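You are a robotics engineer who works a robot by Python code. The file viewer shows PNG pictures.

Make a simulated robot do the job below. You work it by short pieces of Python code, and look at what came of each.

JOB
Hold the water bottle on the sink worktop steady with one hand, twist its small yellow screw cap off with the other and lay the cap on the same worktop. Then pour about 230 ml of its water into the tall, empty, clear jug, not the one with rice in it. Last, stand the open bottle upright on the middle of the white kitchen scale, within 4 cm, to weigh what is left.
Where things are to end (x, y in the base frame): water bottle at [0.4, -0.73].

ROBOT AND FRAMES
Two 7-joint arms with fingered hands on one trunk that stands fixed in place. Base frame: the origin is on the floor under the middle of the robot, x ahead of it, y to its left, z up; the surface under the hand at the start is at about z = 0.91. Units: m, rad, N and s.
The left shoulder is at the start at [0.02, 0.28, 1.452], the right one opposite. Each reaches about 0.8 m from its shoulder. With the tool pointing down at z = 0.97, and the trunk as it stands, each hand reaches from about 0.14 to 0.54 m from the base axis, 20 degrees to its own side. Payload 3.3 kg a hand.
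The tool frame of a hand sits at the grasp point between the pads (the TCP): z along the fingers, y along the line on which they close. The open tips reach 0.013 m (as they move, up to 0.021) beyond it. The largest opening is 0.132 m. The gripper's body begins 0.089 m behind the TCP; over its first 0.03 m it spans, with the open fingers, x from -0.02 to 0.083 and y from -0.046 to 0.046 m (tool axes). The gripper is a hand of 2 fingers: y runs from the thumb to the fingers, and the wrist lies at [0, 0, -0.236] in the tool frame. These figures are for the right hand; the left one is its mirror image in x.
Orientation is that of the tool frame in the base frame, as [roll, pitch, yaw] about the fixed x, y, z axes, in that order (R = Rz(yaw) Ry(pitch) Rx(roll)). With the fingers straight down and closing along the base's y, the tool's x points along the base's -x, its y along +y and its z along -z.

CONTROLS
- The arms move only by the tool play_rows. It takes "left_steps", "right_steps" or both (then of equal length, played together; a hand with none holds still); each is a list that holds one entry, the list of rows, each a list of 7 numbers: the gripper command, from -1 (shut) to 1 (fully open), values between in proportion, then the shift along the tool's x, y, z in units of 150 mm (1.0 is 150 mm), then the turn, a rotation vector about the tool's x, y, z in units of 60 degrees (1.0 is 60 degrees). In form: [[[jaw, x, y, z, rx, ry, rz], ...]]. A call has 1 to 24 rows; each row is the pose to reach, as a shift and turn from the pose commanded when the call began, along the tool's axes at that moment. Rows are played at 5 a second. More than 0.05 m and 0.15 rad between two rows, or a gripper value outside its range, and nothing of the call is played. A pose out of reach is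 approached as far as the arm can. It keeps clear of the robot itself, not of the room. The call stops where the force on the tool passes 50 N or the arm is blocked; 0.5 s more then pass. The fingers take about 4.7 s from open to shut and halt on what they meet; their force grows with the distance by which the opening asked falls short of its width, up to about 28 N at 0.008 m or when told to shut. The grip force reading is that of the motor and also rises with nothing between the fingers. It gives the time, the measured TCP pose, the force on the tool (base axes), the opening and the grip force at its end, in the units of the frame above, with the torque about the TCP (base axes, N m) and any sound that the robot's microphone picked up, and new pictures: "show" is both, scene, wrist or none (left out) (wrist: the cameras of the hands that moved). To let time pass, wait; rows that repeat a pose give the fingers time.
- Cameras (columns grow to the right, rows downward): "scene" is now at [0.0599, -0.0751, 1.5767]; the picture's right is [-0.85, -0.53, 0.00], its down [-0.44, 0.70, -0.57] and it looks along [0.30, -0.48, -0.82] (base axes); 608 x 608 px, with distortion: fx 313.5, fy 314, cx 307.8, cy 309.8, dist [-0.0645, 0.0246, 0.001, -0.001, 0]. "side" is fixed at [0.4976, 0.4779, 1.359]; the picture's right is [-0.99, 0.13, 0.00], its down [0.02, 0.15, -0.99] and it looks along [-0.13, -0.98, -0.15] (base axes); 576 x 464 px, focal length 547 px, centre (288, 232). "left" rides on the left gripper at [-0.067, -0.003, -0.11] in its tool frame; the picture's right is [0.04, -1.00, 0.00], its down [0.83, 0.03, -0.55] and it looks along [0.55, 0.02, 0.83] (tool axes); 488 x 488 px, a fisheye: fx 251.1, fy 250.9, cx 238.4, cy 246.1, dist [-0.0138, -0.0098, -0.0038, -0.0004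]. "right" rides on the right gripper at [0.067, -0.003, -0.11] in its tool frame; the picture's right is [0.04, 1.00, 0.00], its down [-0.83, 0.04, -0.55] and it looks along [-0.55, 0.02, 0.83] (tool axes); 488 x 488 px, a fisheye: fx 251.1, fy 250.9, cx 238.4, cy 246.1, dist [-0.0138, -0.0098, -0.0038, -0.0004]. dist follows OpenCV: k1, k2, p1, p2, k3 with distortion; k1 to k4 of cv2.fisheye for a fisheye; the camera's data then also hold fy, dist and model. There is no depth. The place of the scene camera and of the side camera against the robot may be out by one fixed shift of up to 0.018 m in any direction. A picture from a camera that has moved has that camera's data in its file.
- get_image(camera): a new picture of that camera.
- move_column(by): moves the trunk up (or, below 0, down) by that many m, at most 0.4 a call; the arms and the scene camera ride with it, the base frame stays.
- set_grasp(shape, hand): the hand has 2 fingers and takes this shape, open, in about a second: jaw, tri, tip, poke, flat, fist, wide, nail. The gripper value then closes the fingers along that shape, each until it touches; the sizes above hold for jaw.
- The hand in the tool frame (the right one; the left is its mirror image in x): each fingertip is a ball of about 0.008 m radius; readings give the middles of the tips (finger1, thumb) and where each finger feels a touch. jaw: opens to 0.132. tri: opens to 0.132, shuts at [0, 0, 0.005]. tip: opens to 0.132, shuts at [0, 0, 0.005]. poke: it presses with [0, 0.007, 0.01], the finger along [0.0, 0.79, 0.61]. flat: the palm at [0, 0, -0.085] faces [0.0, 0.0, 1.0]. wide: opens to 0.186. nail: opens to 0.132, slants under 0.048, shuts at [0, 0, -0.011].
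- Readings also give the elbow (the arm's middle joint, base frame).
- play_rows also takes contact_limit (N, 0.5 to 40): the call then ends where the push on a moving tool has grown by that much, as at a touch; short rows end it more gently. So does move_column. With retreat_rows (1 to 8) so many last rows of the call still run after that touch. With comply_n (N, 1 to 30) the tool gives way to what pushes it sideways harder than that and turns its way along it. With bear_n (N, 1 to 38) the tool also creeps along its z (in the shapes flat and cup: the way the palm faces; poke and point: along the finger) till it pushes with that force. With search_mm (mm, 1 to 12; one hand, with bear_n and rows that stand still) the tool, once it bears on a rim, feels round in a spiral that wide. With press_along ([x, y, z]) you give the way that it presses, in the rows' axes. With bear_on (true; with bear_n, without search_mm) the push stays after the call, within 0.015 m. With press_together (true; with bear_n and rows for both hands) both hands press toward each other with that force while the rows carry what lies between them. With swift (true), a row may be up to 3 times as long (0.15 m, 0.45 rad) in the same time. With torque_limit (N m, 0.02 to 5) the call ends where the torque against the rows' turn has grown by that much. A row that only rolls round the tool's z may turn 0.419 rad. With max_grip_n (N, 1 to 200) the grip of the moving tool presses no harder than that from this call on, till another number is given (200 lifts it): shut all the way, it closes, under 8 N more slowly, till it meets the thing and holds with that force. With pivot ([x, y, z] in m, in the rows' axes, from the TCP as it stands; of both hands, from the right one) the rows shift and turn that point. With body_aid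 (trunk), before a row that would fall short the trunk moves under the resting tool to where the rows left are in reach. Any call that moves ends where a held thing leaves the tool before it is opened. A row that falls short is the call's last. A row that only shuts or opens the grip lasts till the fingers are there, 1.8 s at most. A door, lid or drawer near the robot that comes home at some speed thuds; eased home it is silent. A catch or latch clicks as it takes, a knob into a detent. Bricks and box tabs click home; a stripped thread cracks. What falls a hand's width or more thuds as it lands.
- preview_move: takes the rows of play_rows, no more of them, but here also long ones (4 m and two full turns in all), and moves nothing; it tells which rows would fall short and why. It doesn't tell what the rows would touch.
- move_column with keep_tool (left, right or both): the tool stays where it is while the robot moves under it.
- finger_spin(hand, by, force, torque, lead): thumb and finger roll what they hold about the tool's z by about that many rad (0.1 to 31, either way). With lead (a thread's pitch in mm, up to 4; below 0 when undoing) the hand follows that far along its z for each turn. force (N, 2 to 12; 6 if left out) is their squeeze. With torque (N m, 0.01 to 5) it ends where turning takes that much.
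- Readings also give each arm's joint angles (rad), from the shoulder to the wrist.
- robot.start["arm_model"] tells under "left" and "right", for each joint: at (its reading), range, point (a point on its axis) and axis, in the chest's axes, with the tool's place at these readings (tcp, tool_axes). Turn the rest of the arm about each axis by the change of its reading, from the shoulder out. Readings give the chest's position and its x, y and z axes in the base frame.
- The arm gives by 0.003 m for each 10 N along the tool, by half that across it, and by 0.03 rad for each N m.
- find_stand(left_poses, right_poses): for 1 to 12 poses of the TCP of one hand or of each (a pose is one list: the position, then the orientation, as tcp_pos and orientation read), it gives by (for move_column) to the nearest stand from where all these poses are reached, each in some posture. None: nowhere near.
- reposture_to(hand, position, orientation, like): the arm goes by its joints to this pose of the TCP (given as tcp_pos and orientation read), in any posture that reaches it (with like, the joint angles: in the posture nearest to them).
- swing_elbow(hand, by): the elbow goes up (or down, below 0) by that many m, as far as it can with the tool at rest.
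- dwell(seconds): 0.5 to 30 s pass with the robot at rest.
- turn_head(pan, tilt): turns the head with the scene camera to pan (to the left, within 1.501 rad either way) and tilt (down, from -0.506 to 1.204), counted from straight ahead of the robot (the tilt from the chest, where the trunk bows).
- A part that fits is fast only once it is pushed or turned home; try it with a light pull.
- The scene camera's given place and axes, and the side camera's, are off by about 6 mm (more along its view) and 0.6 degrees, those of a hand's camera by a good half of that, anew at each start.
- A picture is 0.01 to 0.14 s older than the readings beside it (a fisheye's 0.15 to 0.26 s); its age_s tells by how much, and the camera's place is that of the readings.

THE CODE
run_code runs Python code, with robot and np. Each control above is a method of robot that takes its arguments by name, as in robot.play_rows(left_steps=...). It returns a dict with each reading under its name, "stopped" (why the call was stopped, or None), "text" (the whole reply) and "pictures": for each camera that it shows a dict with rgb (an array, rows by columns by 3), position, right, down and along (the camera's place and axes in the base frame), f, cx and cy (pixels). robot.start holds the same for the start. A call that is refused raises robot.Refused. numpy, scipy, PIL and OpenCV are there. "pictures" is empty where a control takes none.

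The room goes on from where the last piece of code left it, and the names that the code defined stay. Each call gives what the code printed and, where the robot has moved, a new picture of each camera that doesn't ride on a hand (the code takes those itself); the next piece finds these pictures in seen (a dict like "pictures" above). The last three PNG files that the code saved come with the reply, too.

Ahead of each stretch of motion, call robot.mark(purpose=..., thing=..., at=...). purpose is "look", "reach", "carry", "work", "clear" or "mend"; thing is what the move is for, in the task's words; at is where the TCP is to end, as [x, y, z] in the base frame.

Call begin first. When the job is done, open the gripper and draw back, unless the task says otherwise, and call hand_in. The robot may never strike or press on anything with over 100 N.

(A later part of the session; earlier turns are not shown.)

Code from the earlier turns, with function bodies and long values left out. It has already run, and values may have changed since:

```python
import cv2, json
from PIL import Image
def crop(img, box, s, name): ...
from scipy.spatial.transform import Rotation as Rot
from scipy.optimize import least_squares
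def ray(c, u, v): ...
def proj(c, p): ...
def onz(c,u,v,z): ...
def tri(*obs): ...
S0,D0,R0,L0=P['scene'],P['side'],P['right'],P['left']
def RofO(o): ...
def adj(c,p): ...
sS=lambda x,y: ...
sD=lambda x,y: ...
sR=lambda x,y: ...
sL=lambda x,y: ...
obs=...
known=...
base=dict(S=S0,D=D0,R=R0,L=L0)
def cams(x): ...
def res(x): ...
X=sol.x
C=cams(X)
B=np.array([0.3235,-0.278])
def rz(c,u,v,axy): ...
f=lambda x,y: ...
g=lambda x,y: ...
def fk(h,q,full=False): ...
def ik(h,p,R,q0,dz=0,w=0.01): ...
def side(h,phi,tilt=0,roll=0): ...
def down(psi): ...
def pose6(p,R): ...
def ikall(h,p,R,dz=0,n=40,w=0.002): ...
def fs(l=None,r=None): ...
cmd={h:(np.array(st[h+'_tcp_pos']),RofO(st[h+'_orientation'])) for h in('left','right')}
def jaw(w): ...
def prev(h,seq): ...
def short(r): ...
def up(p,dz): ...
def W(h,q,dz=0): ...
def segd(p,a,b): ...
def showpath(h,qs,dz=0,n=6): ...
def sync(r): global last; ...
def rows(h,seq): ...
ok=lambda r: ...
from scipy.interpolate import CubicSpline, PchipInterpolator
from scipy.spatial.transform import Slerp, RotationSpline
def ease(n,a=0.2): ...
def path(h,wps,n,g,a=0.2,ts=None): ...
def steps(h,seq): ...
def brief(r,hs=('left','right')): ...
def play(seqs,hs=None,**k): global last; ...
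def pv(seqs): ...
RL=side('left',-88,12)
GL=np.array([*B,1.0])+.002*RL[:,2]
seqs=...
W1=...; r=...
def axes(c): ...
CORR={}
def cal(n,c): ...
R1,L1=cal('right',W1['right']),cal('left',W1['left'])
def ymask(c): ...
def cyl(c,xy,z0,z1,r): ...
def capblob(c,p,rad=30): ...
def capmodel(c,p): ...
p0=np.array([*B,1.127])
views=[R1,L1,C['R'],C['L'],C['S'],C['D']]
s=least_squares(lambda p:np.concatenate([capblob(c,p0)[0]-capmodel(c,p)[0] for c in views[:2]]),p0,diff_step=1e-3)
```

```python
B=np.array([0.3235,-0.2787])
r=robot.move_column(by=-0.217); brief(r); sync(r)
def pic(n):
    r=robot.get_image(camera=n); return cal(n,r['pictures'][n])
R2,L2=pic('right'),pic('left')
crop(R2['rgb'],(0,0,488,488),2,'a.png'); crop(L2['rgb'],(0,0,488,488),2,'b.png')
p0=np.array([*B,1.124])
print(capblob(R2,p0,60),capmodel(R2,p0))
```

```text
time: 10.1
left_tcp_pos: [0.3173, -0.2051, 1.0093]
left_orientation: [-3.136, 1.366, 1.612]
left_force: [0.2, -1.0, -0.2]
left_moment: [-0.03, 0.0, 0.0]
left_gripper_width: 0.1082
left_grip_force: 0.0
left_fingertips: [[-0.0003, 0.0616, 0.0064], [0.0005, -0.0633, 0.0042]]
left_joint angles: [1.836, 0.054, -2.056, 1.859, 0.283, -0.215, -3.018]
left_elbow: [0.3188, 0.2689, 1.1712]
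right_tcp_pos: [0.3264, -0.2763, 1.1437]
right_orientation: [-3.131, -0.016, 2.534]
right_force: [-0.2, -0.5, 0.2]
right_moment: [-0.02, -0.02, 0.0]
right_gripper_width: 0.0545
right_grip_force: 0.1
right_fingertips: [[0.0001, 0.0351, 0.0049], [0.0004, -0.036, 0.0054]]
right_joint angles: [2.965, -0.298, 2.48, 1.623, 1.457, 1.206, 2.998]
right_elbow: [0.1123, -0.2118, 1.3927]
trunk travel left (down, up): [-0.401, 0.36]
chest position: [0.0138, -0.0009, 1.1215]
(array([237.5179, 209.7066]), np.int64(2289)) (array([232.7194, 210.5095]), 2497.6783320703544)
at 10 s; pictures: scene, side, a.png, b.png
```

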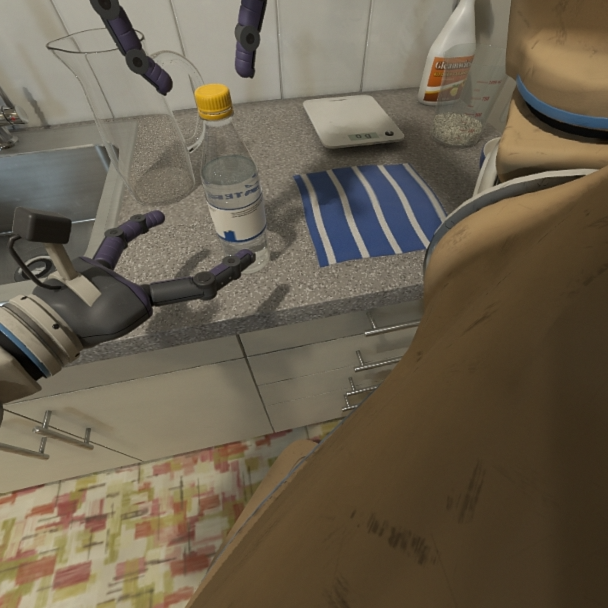

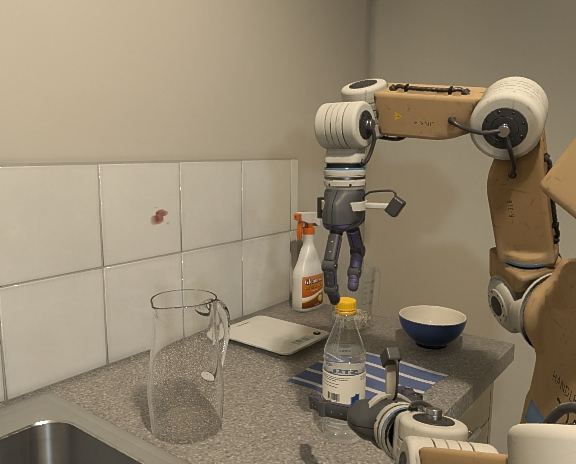

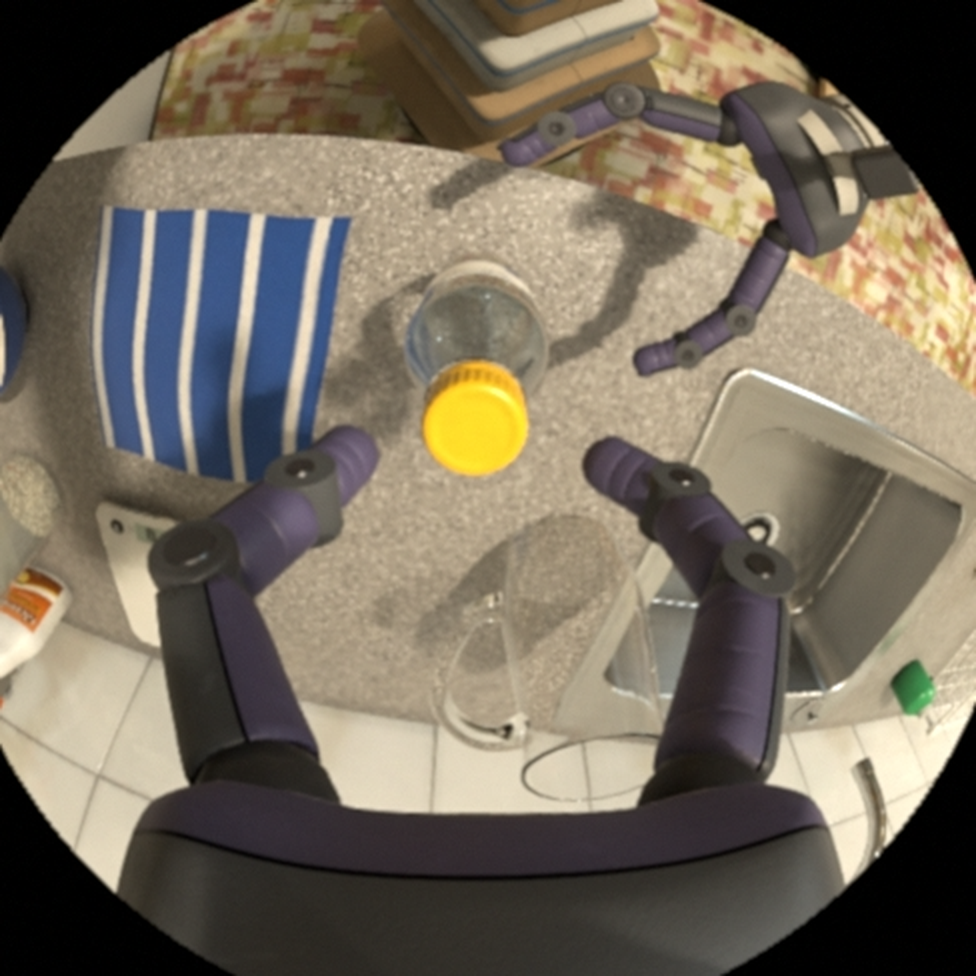

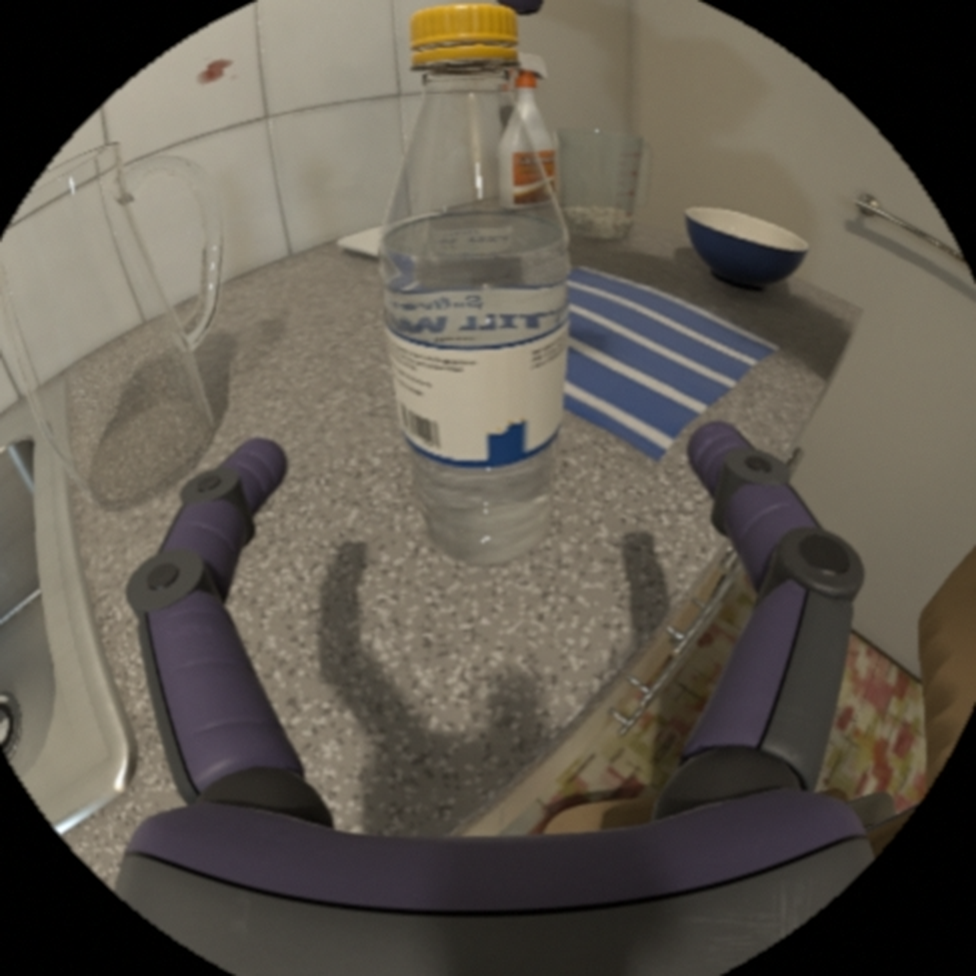

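```python
print(last['chest axes'])
S2,D2=cal('scene',seen['scene']),cal('side',seen['side'])
views=[R2,L2,R1,L1,S2,D2]
for c in views: print(capblob(c,p0,45),capmodel(c,p0))
for vs in (views[:2],views):
    s=least_squares(lambda p:np.concatenate([capblob(c,p0,45)[0]-capmodel(c,p)[0] for c in vs]),p0,diff_step=1e-3); print(s.x,s.fun)
def overlay(c,box,s,name,circles,pts=()):
    x0,y0,x1,y1=box
    im=np.array(Image.fromarray(np.asarray(c['rgb']).astype(np.uint8)).crop(box).resize(((x1-x0)*s,(y1-y0)*s),Image.LANCZOS))
    a=np.linspace(0,2*np.pi,40)
    for cc in circles:
        cen,r=np.array(cc[0]),cc[1]; A=cc[2] if len(cc)>2 else np.eye(3)
        for u,v in proj(c,cen+np.c_[r*np.cos(a),r*np.sin(a),0*a]@A.T): cv2.circle(im,(int((u-x0)*s),int((v-y0)*s)),1,(255,0,0),-1)
    for p in pts:
        u,v=proj(c,p)[0]; cv2.circle(im,(int((u-x0)*s),int((v-y0)*s)),3,(0,255,0),-1)
    Image.fromarray(im).save(name)
circ=[([*B,1.124],.0156),([*B,1.049],.030),([*B,1.019],.0325),([*B,.972],.0325),([*B,.912],.03)]
overlay(L2,(170,0,310,290),5,'a.png',circ)
overlay(S2,(170,70,290,280),6,'b.png',circ)
crop(L2['rgb'],(170,0,310,190),7,'c.png')
```

```text
[[0.9985, 0.0, -0.0543], [0.0, 1.0, 0.0006], [0.0543, -0.0006, 0.9985]]
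(array([237.5179, 209.7066]), np.int64(2289)) (array([232.7194, 210.5095]), 2497.6783320703544)
(array([232.9589,  16.2818]), np.int64(1242)) (array([229.2796,  24.8891]), 1615.353238586671)
(array([239.1126, 145.6963]), np.int64(382)) (array([239.2173, 146.0457]), 405.24399491015356)
(array([241.8456, 266.1522]), np.int64(897)) (array([241.8285, 265.3568]), 926.7458689018385)
(array([212.5208, 101.6672]), np.int64(963)) (array([216.5825, 105.9726]), 1202.7743581540417)
(array([340.5488, 303.6542]), np.int64(389)) (array([345.2992, 308.6637]), 373.99876464297995)
[ 0.3215 -0.2743  1.13  ] [0.7307 1.0494 1.2002 0.4589]
[ 0.3225 -0.2749  1.1295] [ 0.6543 -0.4096  2.8375 -0.3711 -1.9657  0.8445 -0.7155  1.4905 -0.6276  0.4925 -6.0752 -2.1074]
at 10 s; pictures: a.png, b.png, c.png
```

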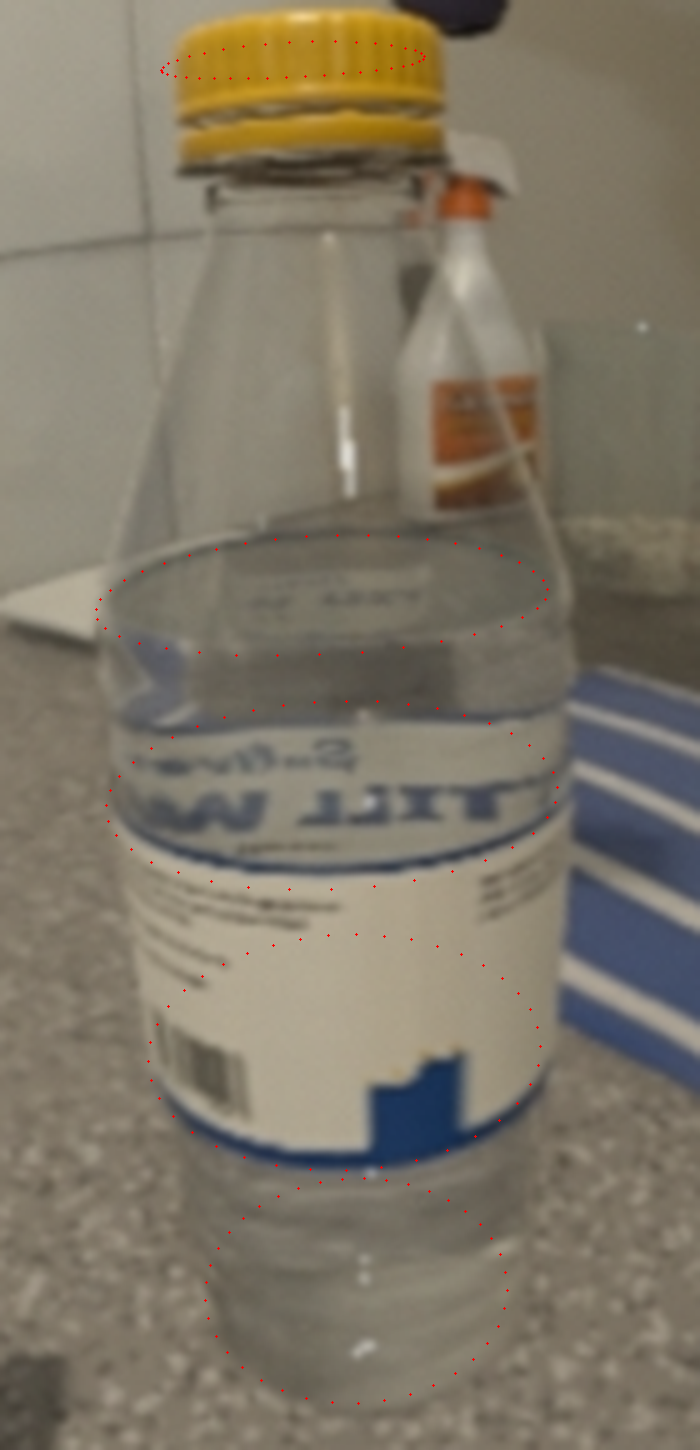

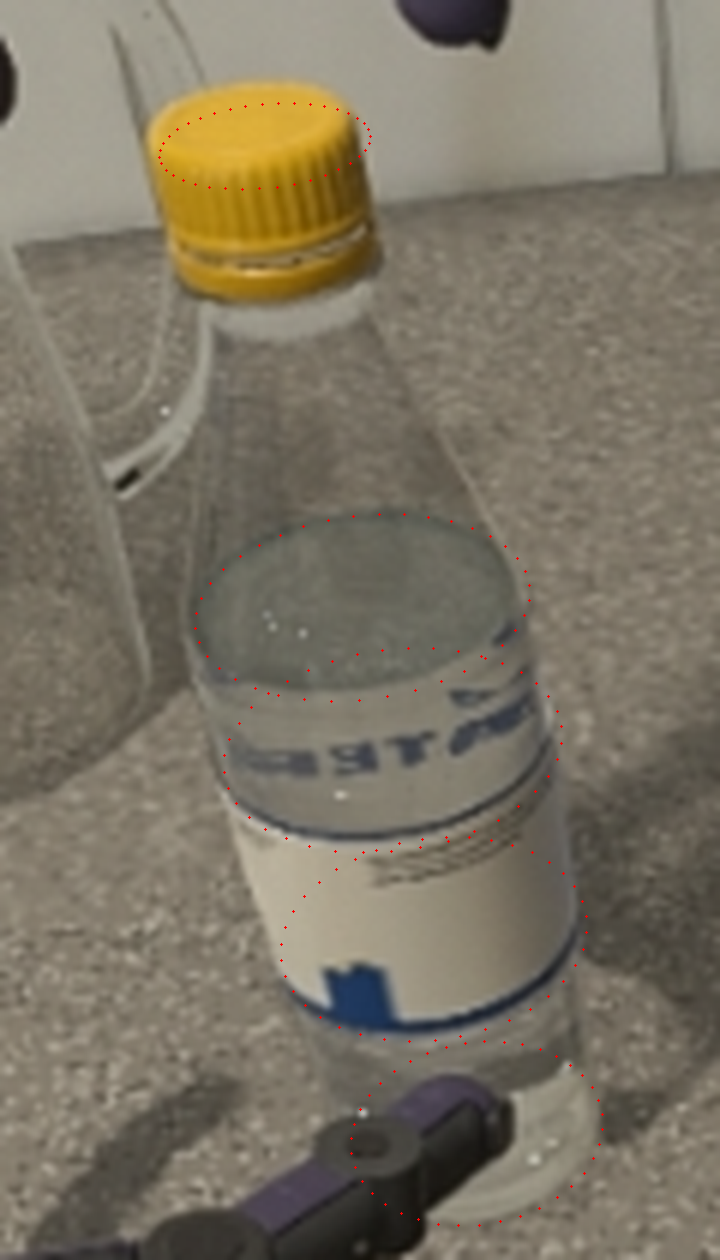

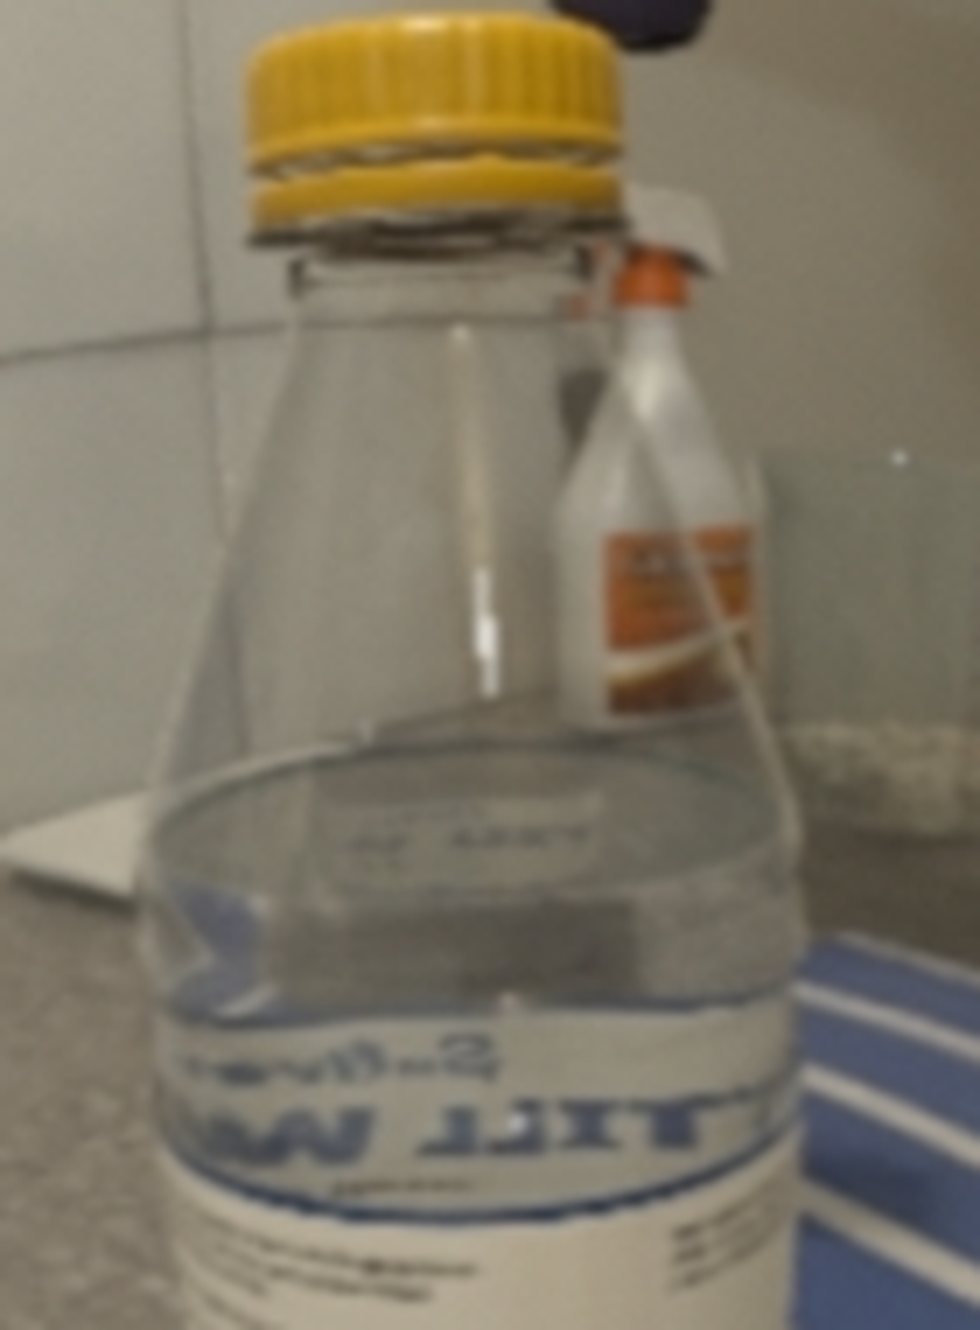

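```python
def uncal(n,c):
    A=axes(c)@CORR[n][1].T; d=dict(c); d['right'],d['down'],d['along']=A.T; d['position']=np.array(c['position'])-A@CORR[n][0]; return d
raw={'S0':('scene',S0),'D0':('side',D0),'R0':('right',R0),'L0':('left',L0),'R1':('right',W1['right']),'L1':('left',W1['left']),
     'R2':('right',uncal('right',R2)),'L2':('left',uncal('left',L2)),'S2':('scene',uncal('scene',S2))}
h2=lambda x,y:(x/2,y/2)
O={n:{k+'0':v for k,v in d.items()} for n,d in obs.items()}
for v,d in {'R1':dict(c1=h2(363,390),c2=h2(400,207),c3=h2(203,361),c4=h2(218,190),btn=h2(206,427),disp=h2(241,432),cap=h2(479,292)),
 'L1':dict(c1=h2(437,510),c2=h2(601,644),c3=h2(572,422),btn=h2(519,387),disp=h2(489,405),stain=h2(236,224),cap=h2(484,519)),
 'R2':dict(c2=h2(353,217),c4=h2(103,207),c3=h2(106,447),btn=h2(118,526),cap=h2(475,428)),
 'L2':dict(c2=h2(657,460),c4=h2(779,348),stain=h2(211,73),cap=(170+435/7,45/7)),
 'S2':dict(c1=(294,175),c2=(320,267),c3=(408,162),btn=(390,133),disp=(363,136),cap=(170+253/6,70+125/6))}.items():
    for n,uv in d.items(): O[n][v]=uv
def tp(p,o,t): return np.array(p)+np.array(t)@RofO(o).T
lt=[[-0.0003,0.0616,0.0064],[0.0005,-0.0633,0.0042]]; rt=[[0.0001,0.0351,0.0049],[0.0004,-0.036,0.0054]]
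l1=tp([0.318,-0.2057,1.2255],[-3.134,1.365,1.613],lt); l2=tp([0.3173,-0.2051,1.0093],[-3.136,1.366,1.612],lt)
r1=tp([0.3204,-0.2755,1.3671],[-3.137,0.005,2.531],rt); r2=tp([0.3264,-0.2763,1.1437],[-3.131,-0.016,2.534],rt)
KN=[(k+'0',p,uv) for k,p,uv in known]+[('R1',l1[1],h2(517,153)),('R1',l1[0],h2(645,356)),('R2',l2[1],h2(516,151)),('R2',l2[0],h2(648,360)),
 ('R2',r2[0],h2(612,466)),('R2',r2[1],h2(349,455)),('L2',l2[0],h2(261,464)),('L2',l2[1],h2(715,448)),('S2',l2[0],(157,217)),('S2',l2[1],(246,258)),('S2',r2[0],(163,85)),('S2',r2[1],(245,69))]
nm=list(O); CN=['scene','side','right','left']
def calp(n,c,x):
    i=CN.index(n); p=x[6*i:6*i+6]; A=axes(c); d=dict(c)
    d['position']=np.array(c['position'])+A@p[:3]+(x[24:27] if i<2 else 0)
    d['right'],d['down'],d['along']=(A@Rot.from_rotvec(p[3:]).as_matrix()).T; return d
def res2(x):
    Cc={k:calp(n,c,x) for k,(n,c) in raw.items()}; r=[]
    for i in range(4):
        s=1 if i<2 else .55
        r+=list(x[6*i:6*i+3]/(.005*s))+list(x[6*i+3:6*i+6]/(.008*s))
    r+=list(x[24:27]/.012)
    def add(k,p,uv):
        dist=np.linalg.norm(p-Cc[k]['position']); r.extend((proj(Cc[k],p)[0]-uv)/np.hypot(.7,.001*Cc[k]['f']/dist))
    for j,n in enumerate(nm):
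        p=x[27+3*j:30+3*j]
        for k,uv in O[n].items(): add(k,p,uv)
        if n in('c1','c2','c3','c4'): r.append((p[2]-.913)/.007)
    for k,p,uv in KN: add(k,p,uv)
    return np.array(r)
sol=least_squares(res2,np.r_[np.zeros(24),X[24:]],loss='soft_l1'); X2=sol.x
print(sol.cost,len(sol.fun),X2[:24].reshape(4,6),X2[24:27])
for j,n in enumerate(nm): print(n,X2[27+3*j:30+3*j])
print(res2(X2)[27:].round(1))
def cal(n,c): return calp(n,c,X2)
Cc={k:cal(n,c) for k,(n,c) in raw.items()}
print('jug rim',tri((Cc['S0'],*sS(200,225)),(Cc['D0'],*sD(218,394)),(Cc['R0'],*sR(905,1024)),(Cc['R1'],562/2,544/2)))
```

```text
35.605385843961564 189 [[ 0.0008  0.002  -0.0016 -0.0068 -0.0083 -0.0012]
 [-0.0045  0.0011 -0.0002 -0.0081  0.0022 -0.0065]
 [-0.0018  0.0019 -0.0007  0.0003  0.0054 -0.0005]
 [-0.0023  0.0017  0.0042  0.0023 -0.0025 -0.0027]] [ 0.0104  0.0133 -0.0051]
cap [ 0.3223 -0.2769  1.1265]
btn [ 0.2873 -0.6893  0.9298]
c1 [ 0.3826 -0.4819  0.9124]
c2 [ 0.2268 -0.3156  0.914 ]
c3 [ 0.2218 -0.635   0.9132]
c4 [ 0.0647 -0.4724  0.91  ]
disp [ 0.3266 -0.6495  0.9291]
stain [ 0.6352 -0.6942  1.1966]
[ 0.4  0.4  0.6  0.8  1.1  0.   0.8  0.5  0.5  0.2  0.4 -0.5 -0.6  0.9 -1.  -0.3 -0.2  0.8  0.4 -0.1  0.2  0.3 -0.2  0.1 -0.1 -0.4  0.1 -0.4  0.6  0.3 -0.8
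  0.6 -0.8 -0.1  0.1 -0.4  0.3 -0.1 -0.5 -0.6 -0.7 -0.1  0.9  0.8  0.7 -1.1 -0.8  0.7 -0.1 -0.  -0.1 -0.2 -0.1  0.  -0.  -1.1  0.2  0.7  0.3 -0.5 -0.1 -1.1
 -0.2  0.1  0.   0.1  0.1  0.1 -1.1 -0.8 -0.2 -0.6 -0.4  1.5  1.1  1.2 -0.5 -0.6 -0.5 -0.6  0.   0.8  0.  -0.4  0.2 -0.2  0.3  0.6  0.1 -0.7 -0.1  0.1 -0.
 -0.4  0.2 -0.3  0.2 -0.   0.   0.3  0.2 -0.6  0.8  0.1  1.2 -0.1  0.1  0.1  0.5  0.1  0.1 -0.2 -0.1  0.2 -0.4 -0.   0.2 -1.2 -0.6  0.  -0.5 -0.4 -0.2  0.2
  0.1 -0.8 -0.4  0.3 -1.2 -0.7 -0.  -0.   1.8  0.2 -0.7 -0.5 -0.3  0.2  1.3 -0.2 -1.6 -0.4  0.2 -1.  -2.7 -1.1 -0.8  0.2  0.1  0.2  1.6  0.2  0.2  2.3  3.4
  1.3  0.6  0.9  0.2 -1.8 -0.  -0. ]
jug rim (array([ 0.5615, -0.336 ,  1.1184]), [0.002, 0.0014, 0.0015, 0.0019])
at 10 s; pictures: none, as the robot has not moved
```

```python
B=np.array([0.3223,-0.2765])
RL=side('left',-88,10); GL=np.array([*B,0.992])+.047*RL[:,2]+.0007*RL[:,1]
g=[jaw(w) for w in (.108,.108,.108,.108,.105,.1,.095,.088,.08,.072)]
seqs={'left':path('left',[(GL-.07*RL[:,2],RL),(GL,RL)],10,g,a=.3)}
if pv(seqs):
    robot.mark(purpose='reach',thing='water bottle',at=[float(v) for v in GL])
    r=play(seqs,hs=('left','right'))
    R3,L3=pic('right'),pic('left')
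    crop(R3['rgb'],(120,60,360,300),4,'a.png'); crop(L3['rgb'],(0,0,488,488),2,'b.png'); print(GL)
```

```text
{'left': (np.float64(0.017), 0.01)}
every row is in reach
left fingertips at the last pose, as now bent (base frame): [[0.388, -0.327, 0.982], [0.263, -0.33, 0.982]]
stopped: None
time: 12.6
left_tcp_pos: [0.3246, -0.3238, 0.9824]
left_orientation: [-3.141, 1.391, 1.602]
left_force: [-0.3, 0.1, 0.1]
left_moment: [-0.01, 0.01, -0.01]
left_gripper_width: 0.0771
left_grip_force: 5.1
left_fingertips: [[-0.0006, 0.0438, 0.0052], [-0.0001, -0.0473, 0.0044]]
left_joint angles: [1.662, -0.326, -2.012, 1.326, 0.236, -0.11, -2.978]
left_elbow: [0.2996, 0.1613, 1.1182]
right_tcp_pos: [0.327, -0.2773, 1.1435]
right_orientation: [-3.131, -0.016, 2.534]
right_force: [0.5, -0.3, -0.1]
right_moment: [-0.02, 0.04, -0.01]
right_gripper_width: 0.0545
right_grip_force: 0.0
right_fingertips: [[0.0001, 0.0351, 0.0049], [0.0004, -0.036, 0.0054]]
right_joint angles: [2.967, -0.3, 2.48, 1.623, 1.457, 1.204, 2.998]
right_elbow: [0.1123, -0.2118, 1.3927]
left joints allow a turn about the tool's z of: [0.0, -2.618]
trunk travel left (down, up): [-0.401, 0.36]
chest position: [0.014, -0.0012, 1.1196]
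[ 0.3246 -0.3227  0.9838]
at 13 s; pictures: scene, side, a.png, b.png
```

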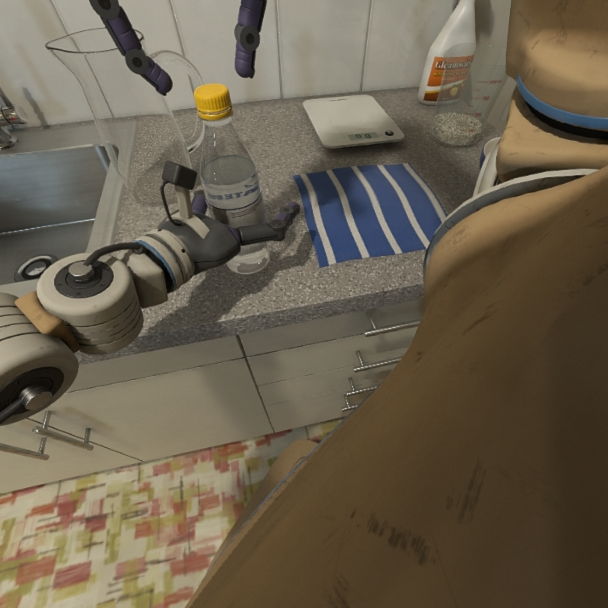

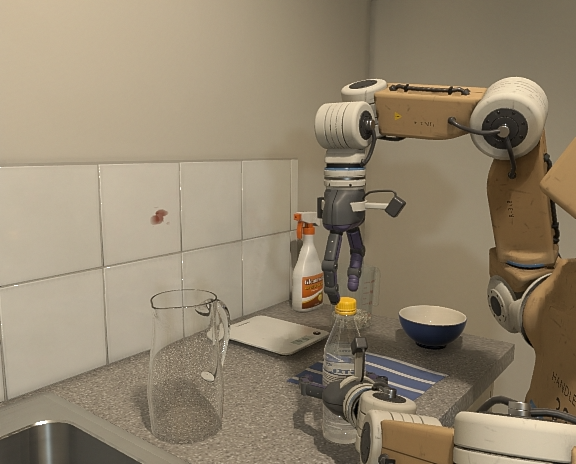

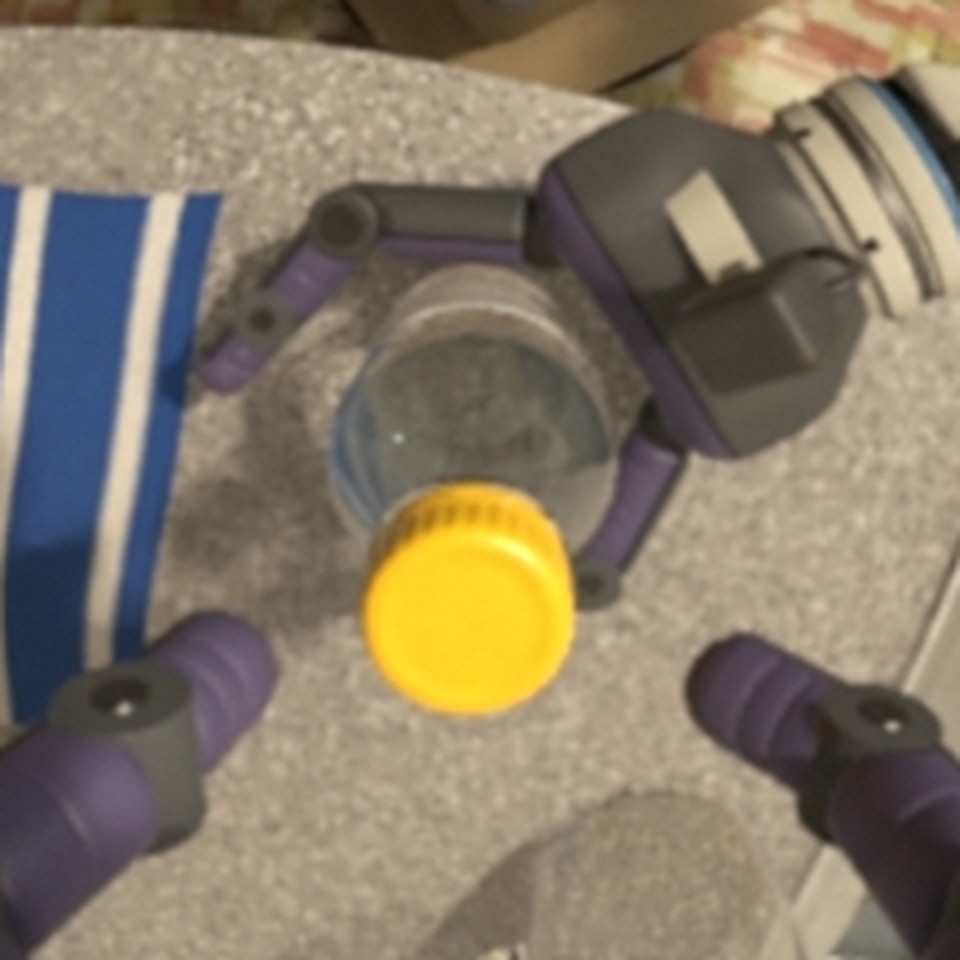

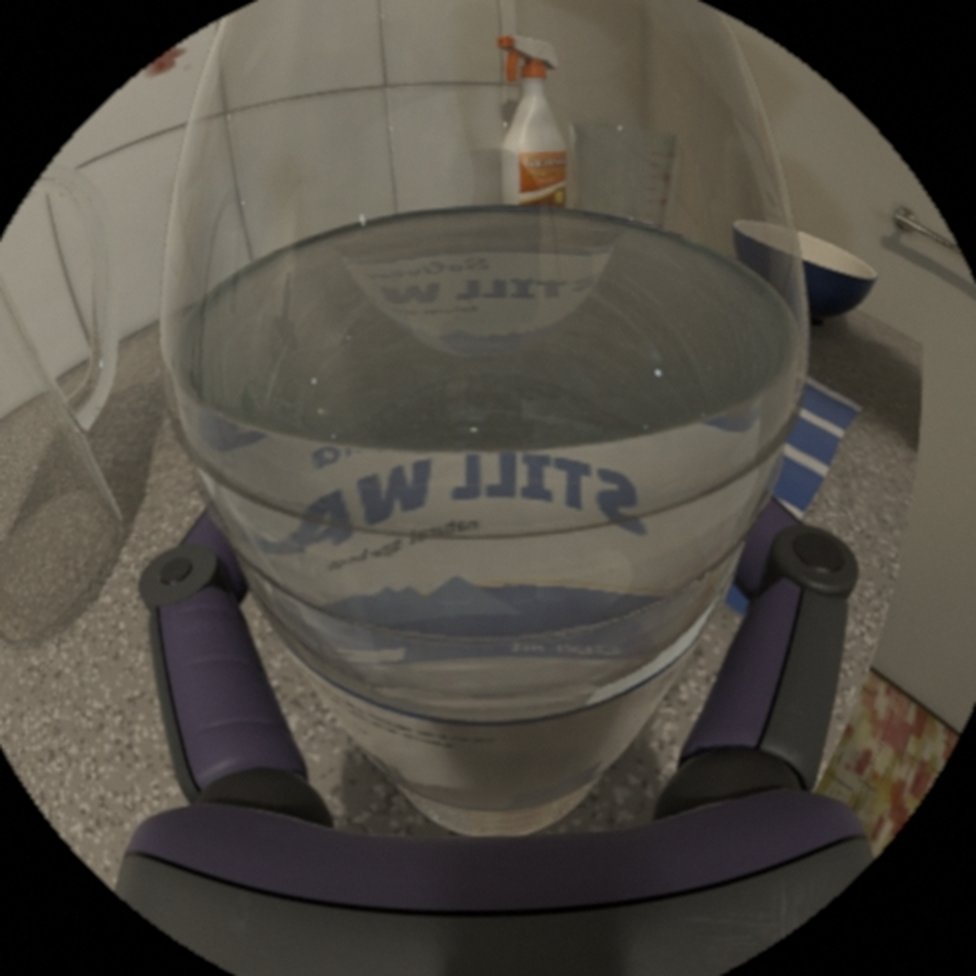

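```python
p,R=cmd['left']
r=play({'left':[(-1,p,R),(-1,p,R)]},hs=('left','right'),max_grip_n=16)
R4,L4=pic('right'),pic('left')
crop(R4['rgb'],(120,60,360,300),4,'a.png'); crop(L4['rgb'],(0,0,488,488),2,'b.png')
p0=np.array([*B,1.1275])
print(capblob(R3,p0,45),capmodel(R3,p0)); print(capblob(R4,p0,45),capmodel(R4,p0))
```

```text
stopped: None
time: 15.7
left_tcp_pos: [0.3248, -0.3237, 0.9824]
left_orientation: [-3.139, 1.391, 1.604]
left_force: [0.7, -1.4, 0.8]
left_mean force: [0.15, -0.35, -0.06]
left_moment: [-0.04, 0.03, -0.04]
left_gripper_width: 0.0117
left_grip_force: 16.4
left_fingertips: [[0.0002, 0.0039, 0.0013], [0.0002, -0.0101, 0.0021]]
left_touch: [[-0.0001, 0.0284, -0.0551], [0.0011, -0.0223, -0.0245]]
left_joint angles: [1.662, -0.326, -2.012, 1.326, 0.236, -0.11, -2.978]
left_elbow: [0.2982, 0.1651, 1.1212]
right_tcp_pos: [0.327, -0.2773, 1.1434]
right_orientation: [-3.131, -0.016, 2.534]
right_force: [-1.0, 0.1, 0.8]
right_mean force: [-0.2, 0.01, 0.05]
right_moment: [0.02, 0.0, -0.01]
right_gripper_width: 0.0545
right_grip_force: 0.2
right_fingertips: [[0.0001, 0.0351, 0.0049], [0.0004, -0.036, 0.0054]]
right_joint angles: [2.967, -0.3, 2.48, 1.625, 1.457, 1.204, 2.998]
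right_elbow: [0.1123, -0.2118, 1.3927]
left joints allow a turn about the tool's z of: [0.0, -2.618]
trunk travel left (down, up): [-0.401, 0.36]
chest position: [0.0141, -0.0013, 1.1196]
(array([237.1654, 210.1784]), np.int64(2382)) (array([239.2137, 208.1461]), 2661.0396595370257)
(array([237.5488, 209.4085]), np.int64(2338)) (array([239.1959, 208.2498]), 2664.0704806930153)
at 16 s; pictures: scene, side, a.png, b.png
```

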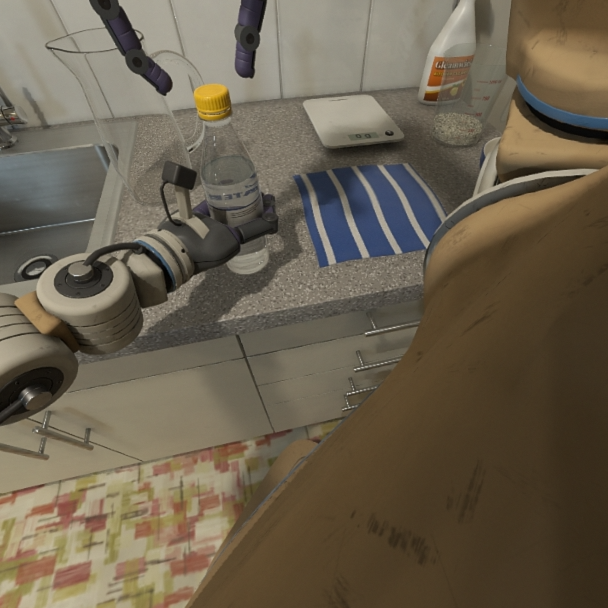

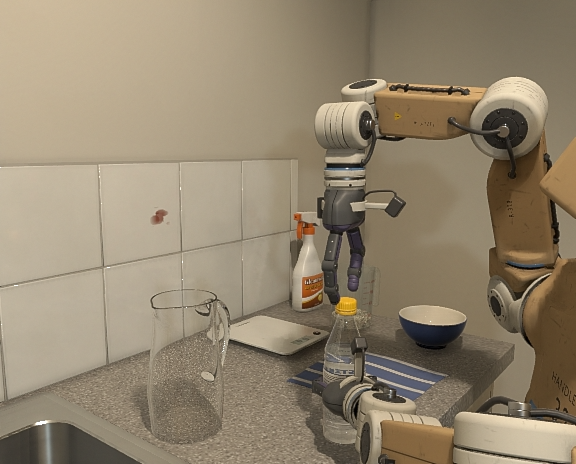

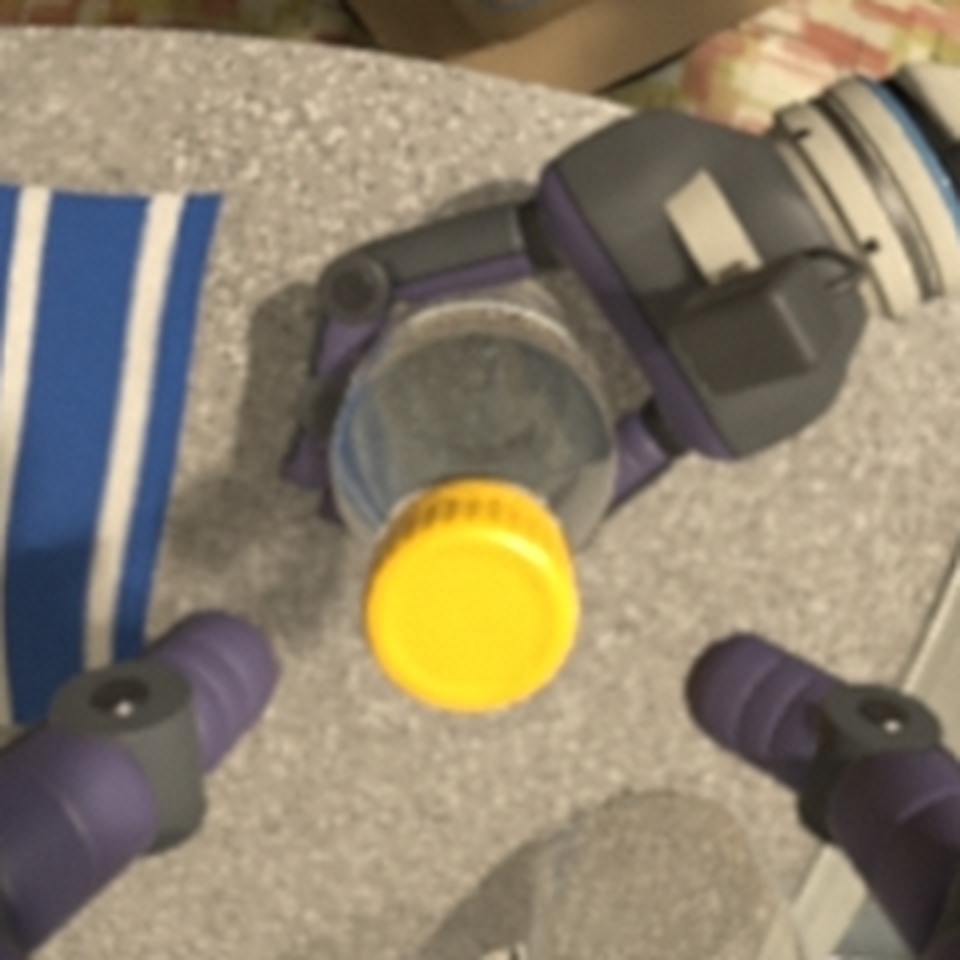

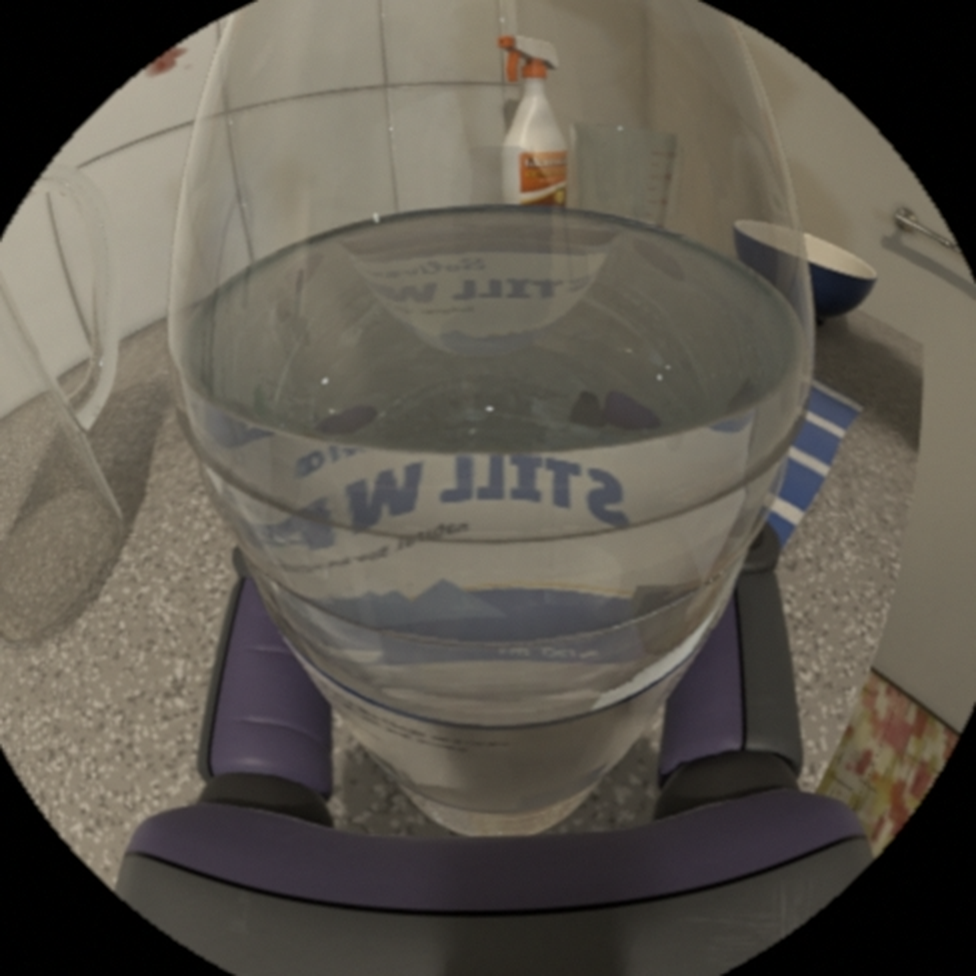

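```python
cmd['right']=(np.array(last['right_tcp_pos']),RofO(last['right_orientation']))
CP=np.array([0.3221,-0.2768])
print(prev('right',[(jaw(.055),*cmd['right'])])['text'])
print(tp(last['right_tcp_pos'],last['right_orientation'],last['right_fingertips']))
seqs={'right':path('right',[([*CP,1.126],down(148))],4,jaw(.04),a=.3)}
if pv(seqs):
    robot.mark(purpose='reach',thing='yellow screw cap',at=[float(CP[0]),float(CP[1]),1.126])
    r=play(seqs)
    R5,S5,D5=pic('right'),pic('scene'),pic('side')
    crop(R5['rgb'],(140,130,340,300),5,'a.png'); crop(S5['rgb'],(150,50,280,160),8,'b.png'); crop(D5['rgb'],(310,270,380,330),12,'c.png')
```

```text
every row is in reach
right fingertips at the last pose, as now bent (base frame): [[0.347, -0.248, 1.138], [0.306, -0.306, 1.139]]
[[ 0.3469 -0.2484  1.1381]
 [ 0.306  -0.3066  1.1384]]
{'right': (np.float64(0.006), 0.018)}
right hand would fall short: row 4 (row 4: the arm would meet the robot's body; short by 0.003 m and 0.0 rad; another posture of the arm reaches the last pose; with body_aid the robot looks for a place from which the rows are in reach)
right fingertips at the last pose, as now bent (base frame): [[0.341, -0.246, 1.121], [0.303, -0.306, 1.121]]
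at 16 s; pictures: scene, side
```

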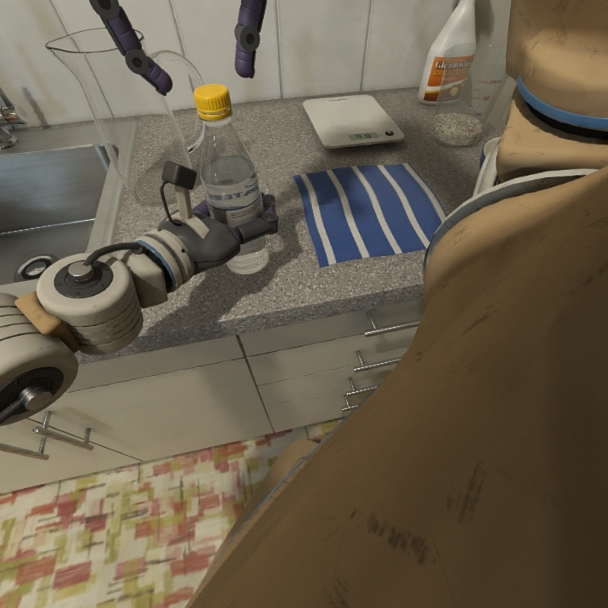

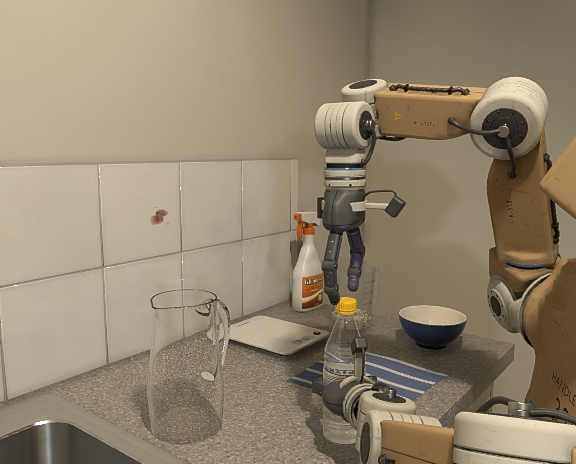

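```python
zs=[1.115,1.12,1.123,1.126,1.13,1.135,1.14,1.145,1.15,1.155]
print(zs)
for d in ((0,0),(.005,0),(0,-.005),(.01,0),(0,-.01),(.007,-.007),(.02,0),(0,-.02),(.014,-.014),(-.01,-.02),(0,-.04)):
    a=''.join('#' if ok(prev('right',[(0,[*(CP+d),1.135],down(152)),(0,[*(CP+d),z],down(152))])) else '.' for z in zs)
    print(d,a,short(prev('left',[(-1,cmd['left'][0]+[*d,0],cmd['left'][1])]))[:100])
```

```text
[1.115, 1.12, 1.123, 1.126, 1.13, 1.135, 1.14, 1.145, 1.15, 1.155]
(0, 0) .....##... every row is in reach
(0.005, 0) ...#####.. every row is in reach
(0, -0.005) ....###... left hand would fall short: row 1 (row 1: the arm would meet the robot's body; short by 0.005 m and 
(0.01, 0) .########. every row is in reach
(0, -0.01) ...####... left hand would fall short: row 1 (row 1: the arm would meet the robot's body; short by 0.01 m and 0
(0.007, -0.007) .########. left hand would fall short: row 1 (row 1: the arm would meet the robot's body; short by 0.01 m and 0
(0.02, 0) ########## every row is in reach
(0, -0.02) .#######.. left hand would fall short: row 1 (row 1: the arm would meet the robot's body; short by 0.02 m and 0
(0.014, -0.014) ########## left hand would fall short: row 1 (row 1: the arm would meet the robot's body; short by 0.02 m and 0
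(-0.01, -0.02) .....##... left hand would fall short: row 1 (row 1: the arm would meet the robot's body; short by 0.022 m and 
(0, -0.04) ########## left hand would fall short: row 1 (row 1: the arm would meet the robot's body; short by 0.04 m and 0
at 16 s; pictures: scene, side
```

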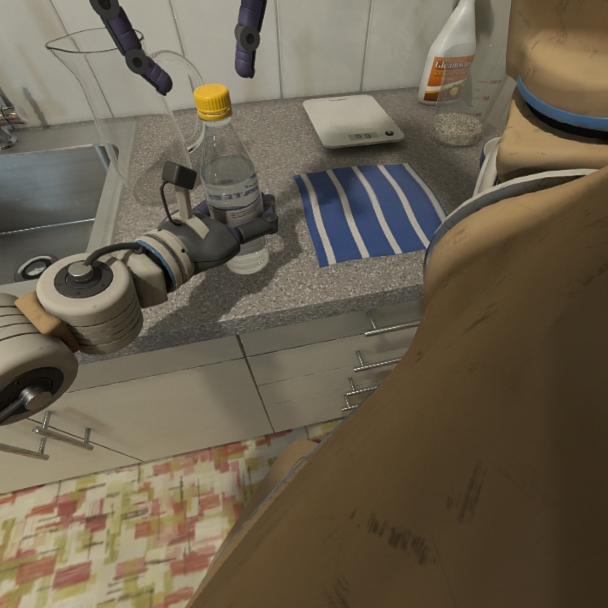

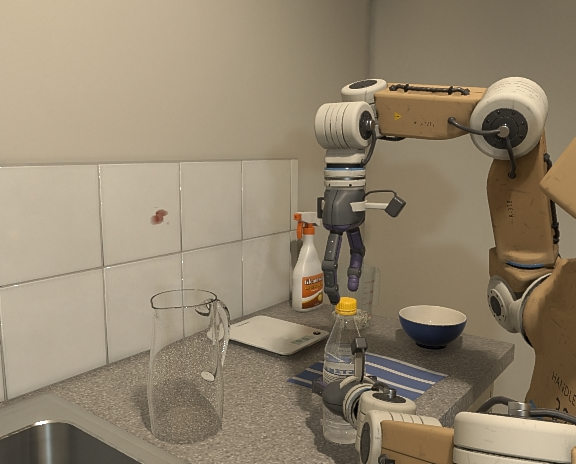

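```python
d=np.array([.025,0]); pL,RL=cmd['left']; CP=CP+d; B=B+d
seqs={'left':path('left',[(pL+[.005,0,.003],RL),(pL+[.020,0,.003],RL),(pL+[.025,0,0],RL)],7,-1,a=.3),
      'right':path('right',[([CP[0]-.005,CP[1],1.138],down(150)),([*CP,1.126],down(150))],7,jaw(.048),a=.3)}
if pv(seqs):
    robot.mark(purpose='reach',thing='yellow screw cap',at=[float(CP[0]),float(CP[1]),1.126])
    r=play(seqs)
    R5,S5,D5=pic('right'),pic('scene'),pic('side')
    circ=[([*CP,1.1275],.0156)]
    overlay(R5,(140,130,340,300),5,'a.png',circ,tp(last['right_tcp_pos'],last['right_orientation'],last['right_fingertips'])); overlay(S5,(130,50,260,160),8,'b.png',circ); overlay(D5,(295,270,365,330),12,'c.png',circ)
```

```text
{'left': (np.float64(0.006), 0.0), 'right': (np.float64(0.006), 0.027)}
every row is in reach
left fingertips at the last pose, as now bent (base frame): [[0.355, -0.324, 0.983], [0.34, -0.325, 0.983]]
right fingertips at the last pose, as now bent (base frame): [[0.365, -0.246, 1.121], [0.329, -0.307, 1.121]]
stopped: None
time: 17.6
left_tcp_pos: [0.3507, -0.3227, 0.9833]
left_orientation: [3.137, 1.395, 1.599]
left_force: [0.2, -0.5, -3.2]
left_moment: [-0.18, -0.01, 0.0]
left_gripper_width: 0.0116
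left_grip_force: 16.1
left_fingertips: [[-0.0003, 0.0033, 0.0004], [0.0002, -0.0101, 0.0021]]
left_touch: [[-0.0001, 0.0289, -0.0568], [0.0013, -0.0221, -0.0237]]
left_joint angles: [1.648, -0.33, -2.014, 1.223, 0.241, -0.016, -2.969]
left_elbow: [0.2991, 0.1632, 1.1145]
right_tcp_pos: [0.3471, -0.2768, 1.1274]
right_orientation: [-3.141, 0.001, 2.612]
right_force: [-0.4, -0.3, 0.2]
right_moment: [-0.03, -0.02, -0.01]
right_gripper_width: 0.0474
right_grip_force: 0.0
right_fingertips: [[-0.0003, 0.0322, 0.0052], [0.0009, -0.0331, 0.005]]
right_joint angles: [2.937, -0.309, 2.51, 1.646, 1.306, 1.157, 2.798]
right_elbow: [0.1232, -0.2077, 1.3871]
left joints allow a turn about the tool's z of: [0.0, -2.269]
right joints allow a turn about the tool's z of: [0.175, -5.76]
trunk travel left (down, up): [-0.401, 0.36]
chest position: [0.0145, -0.0018, 1.1196]
at 18 s; pictures: scene, side, a.png, b.png, c.png
```

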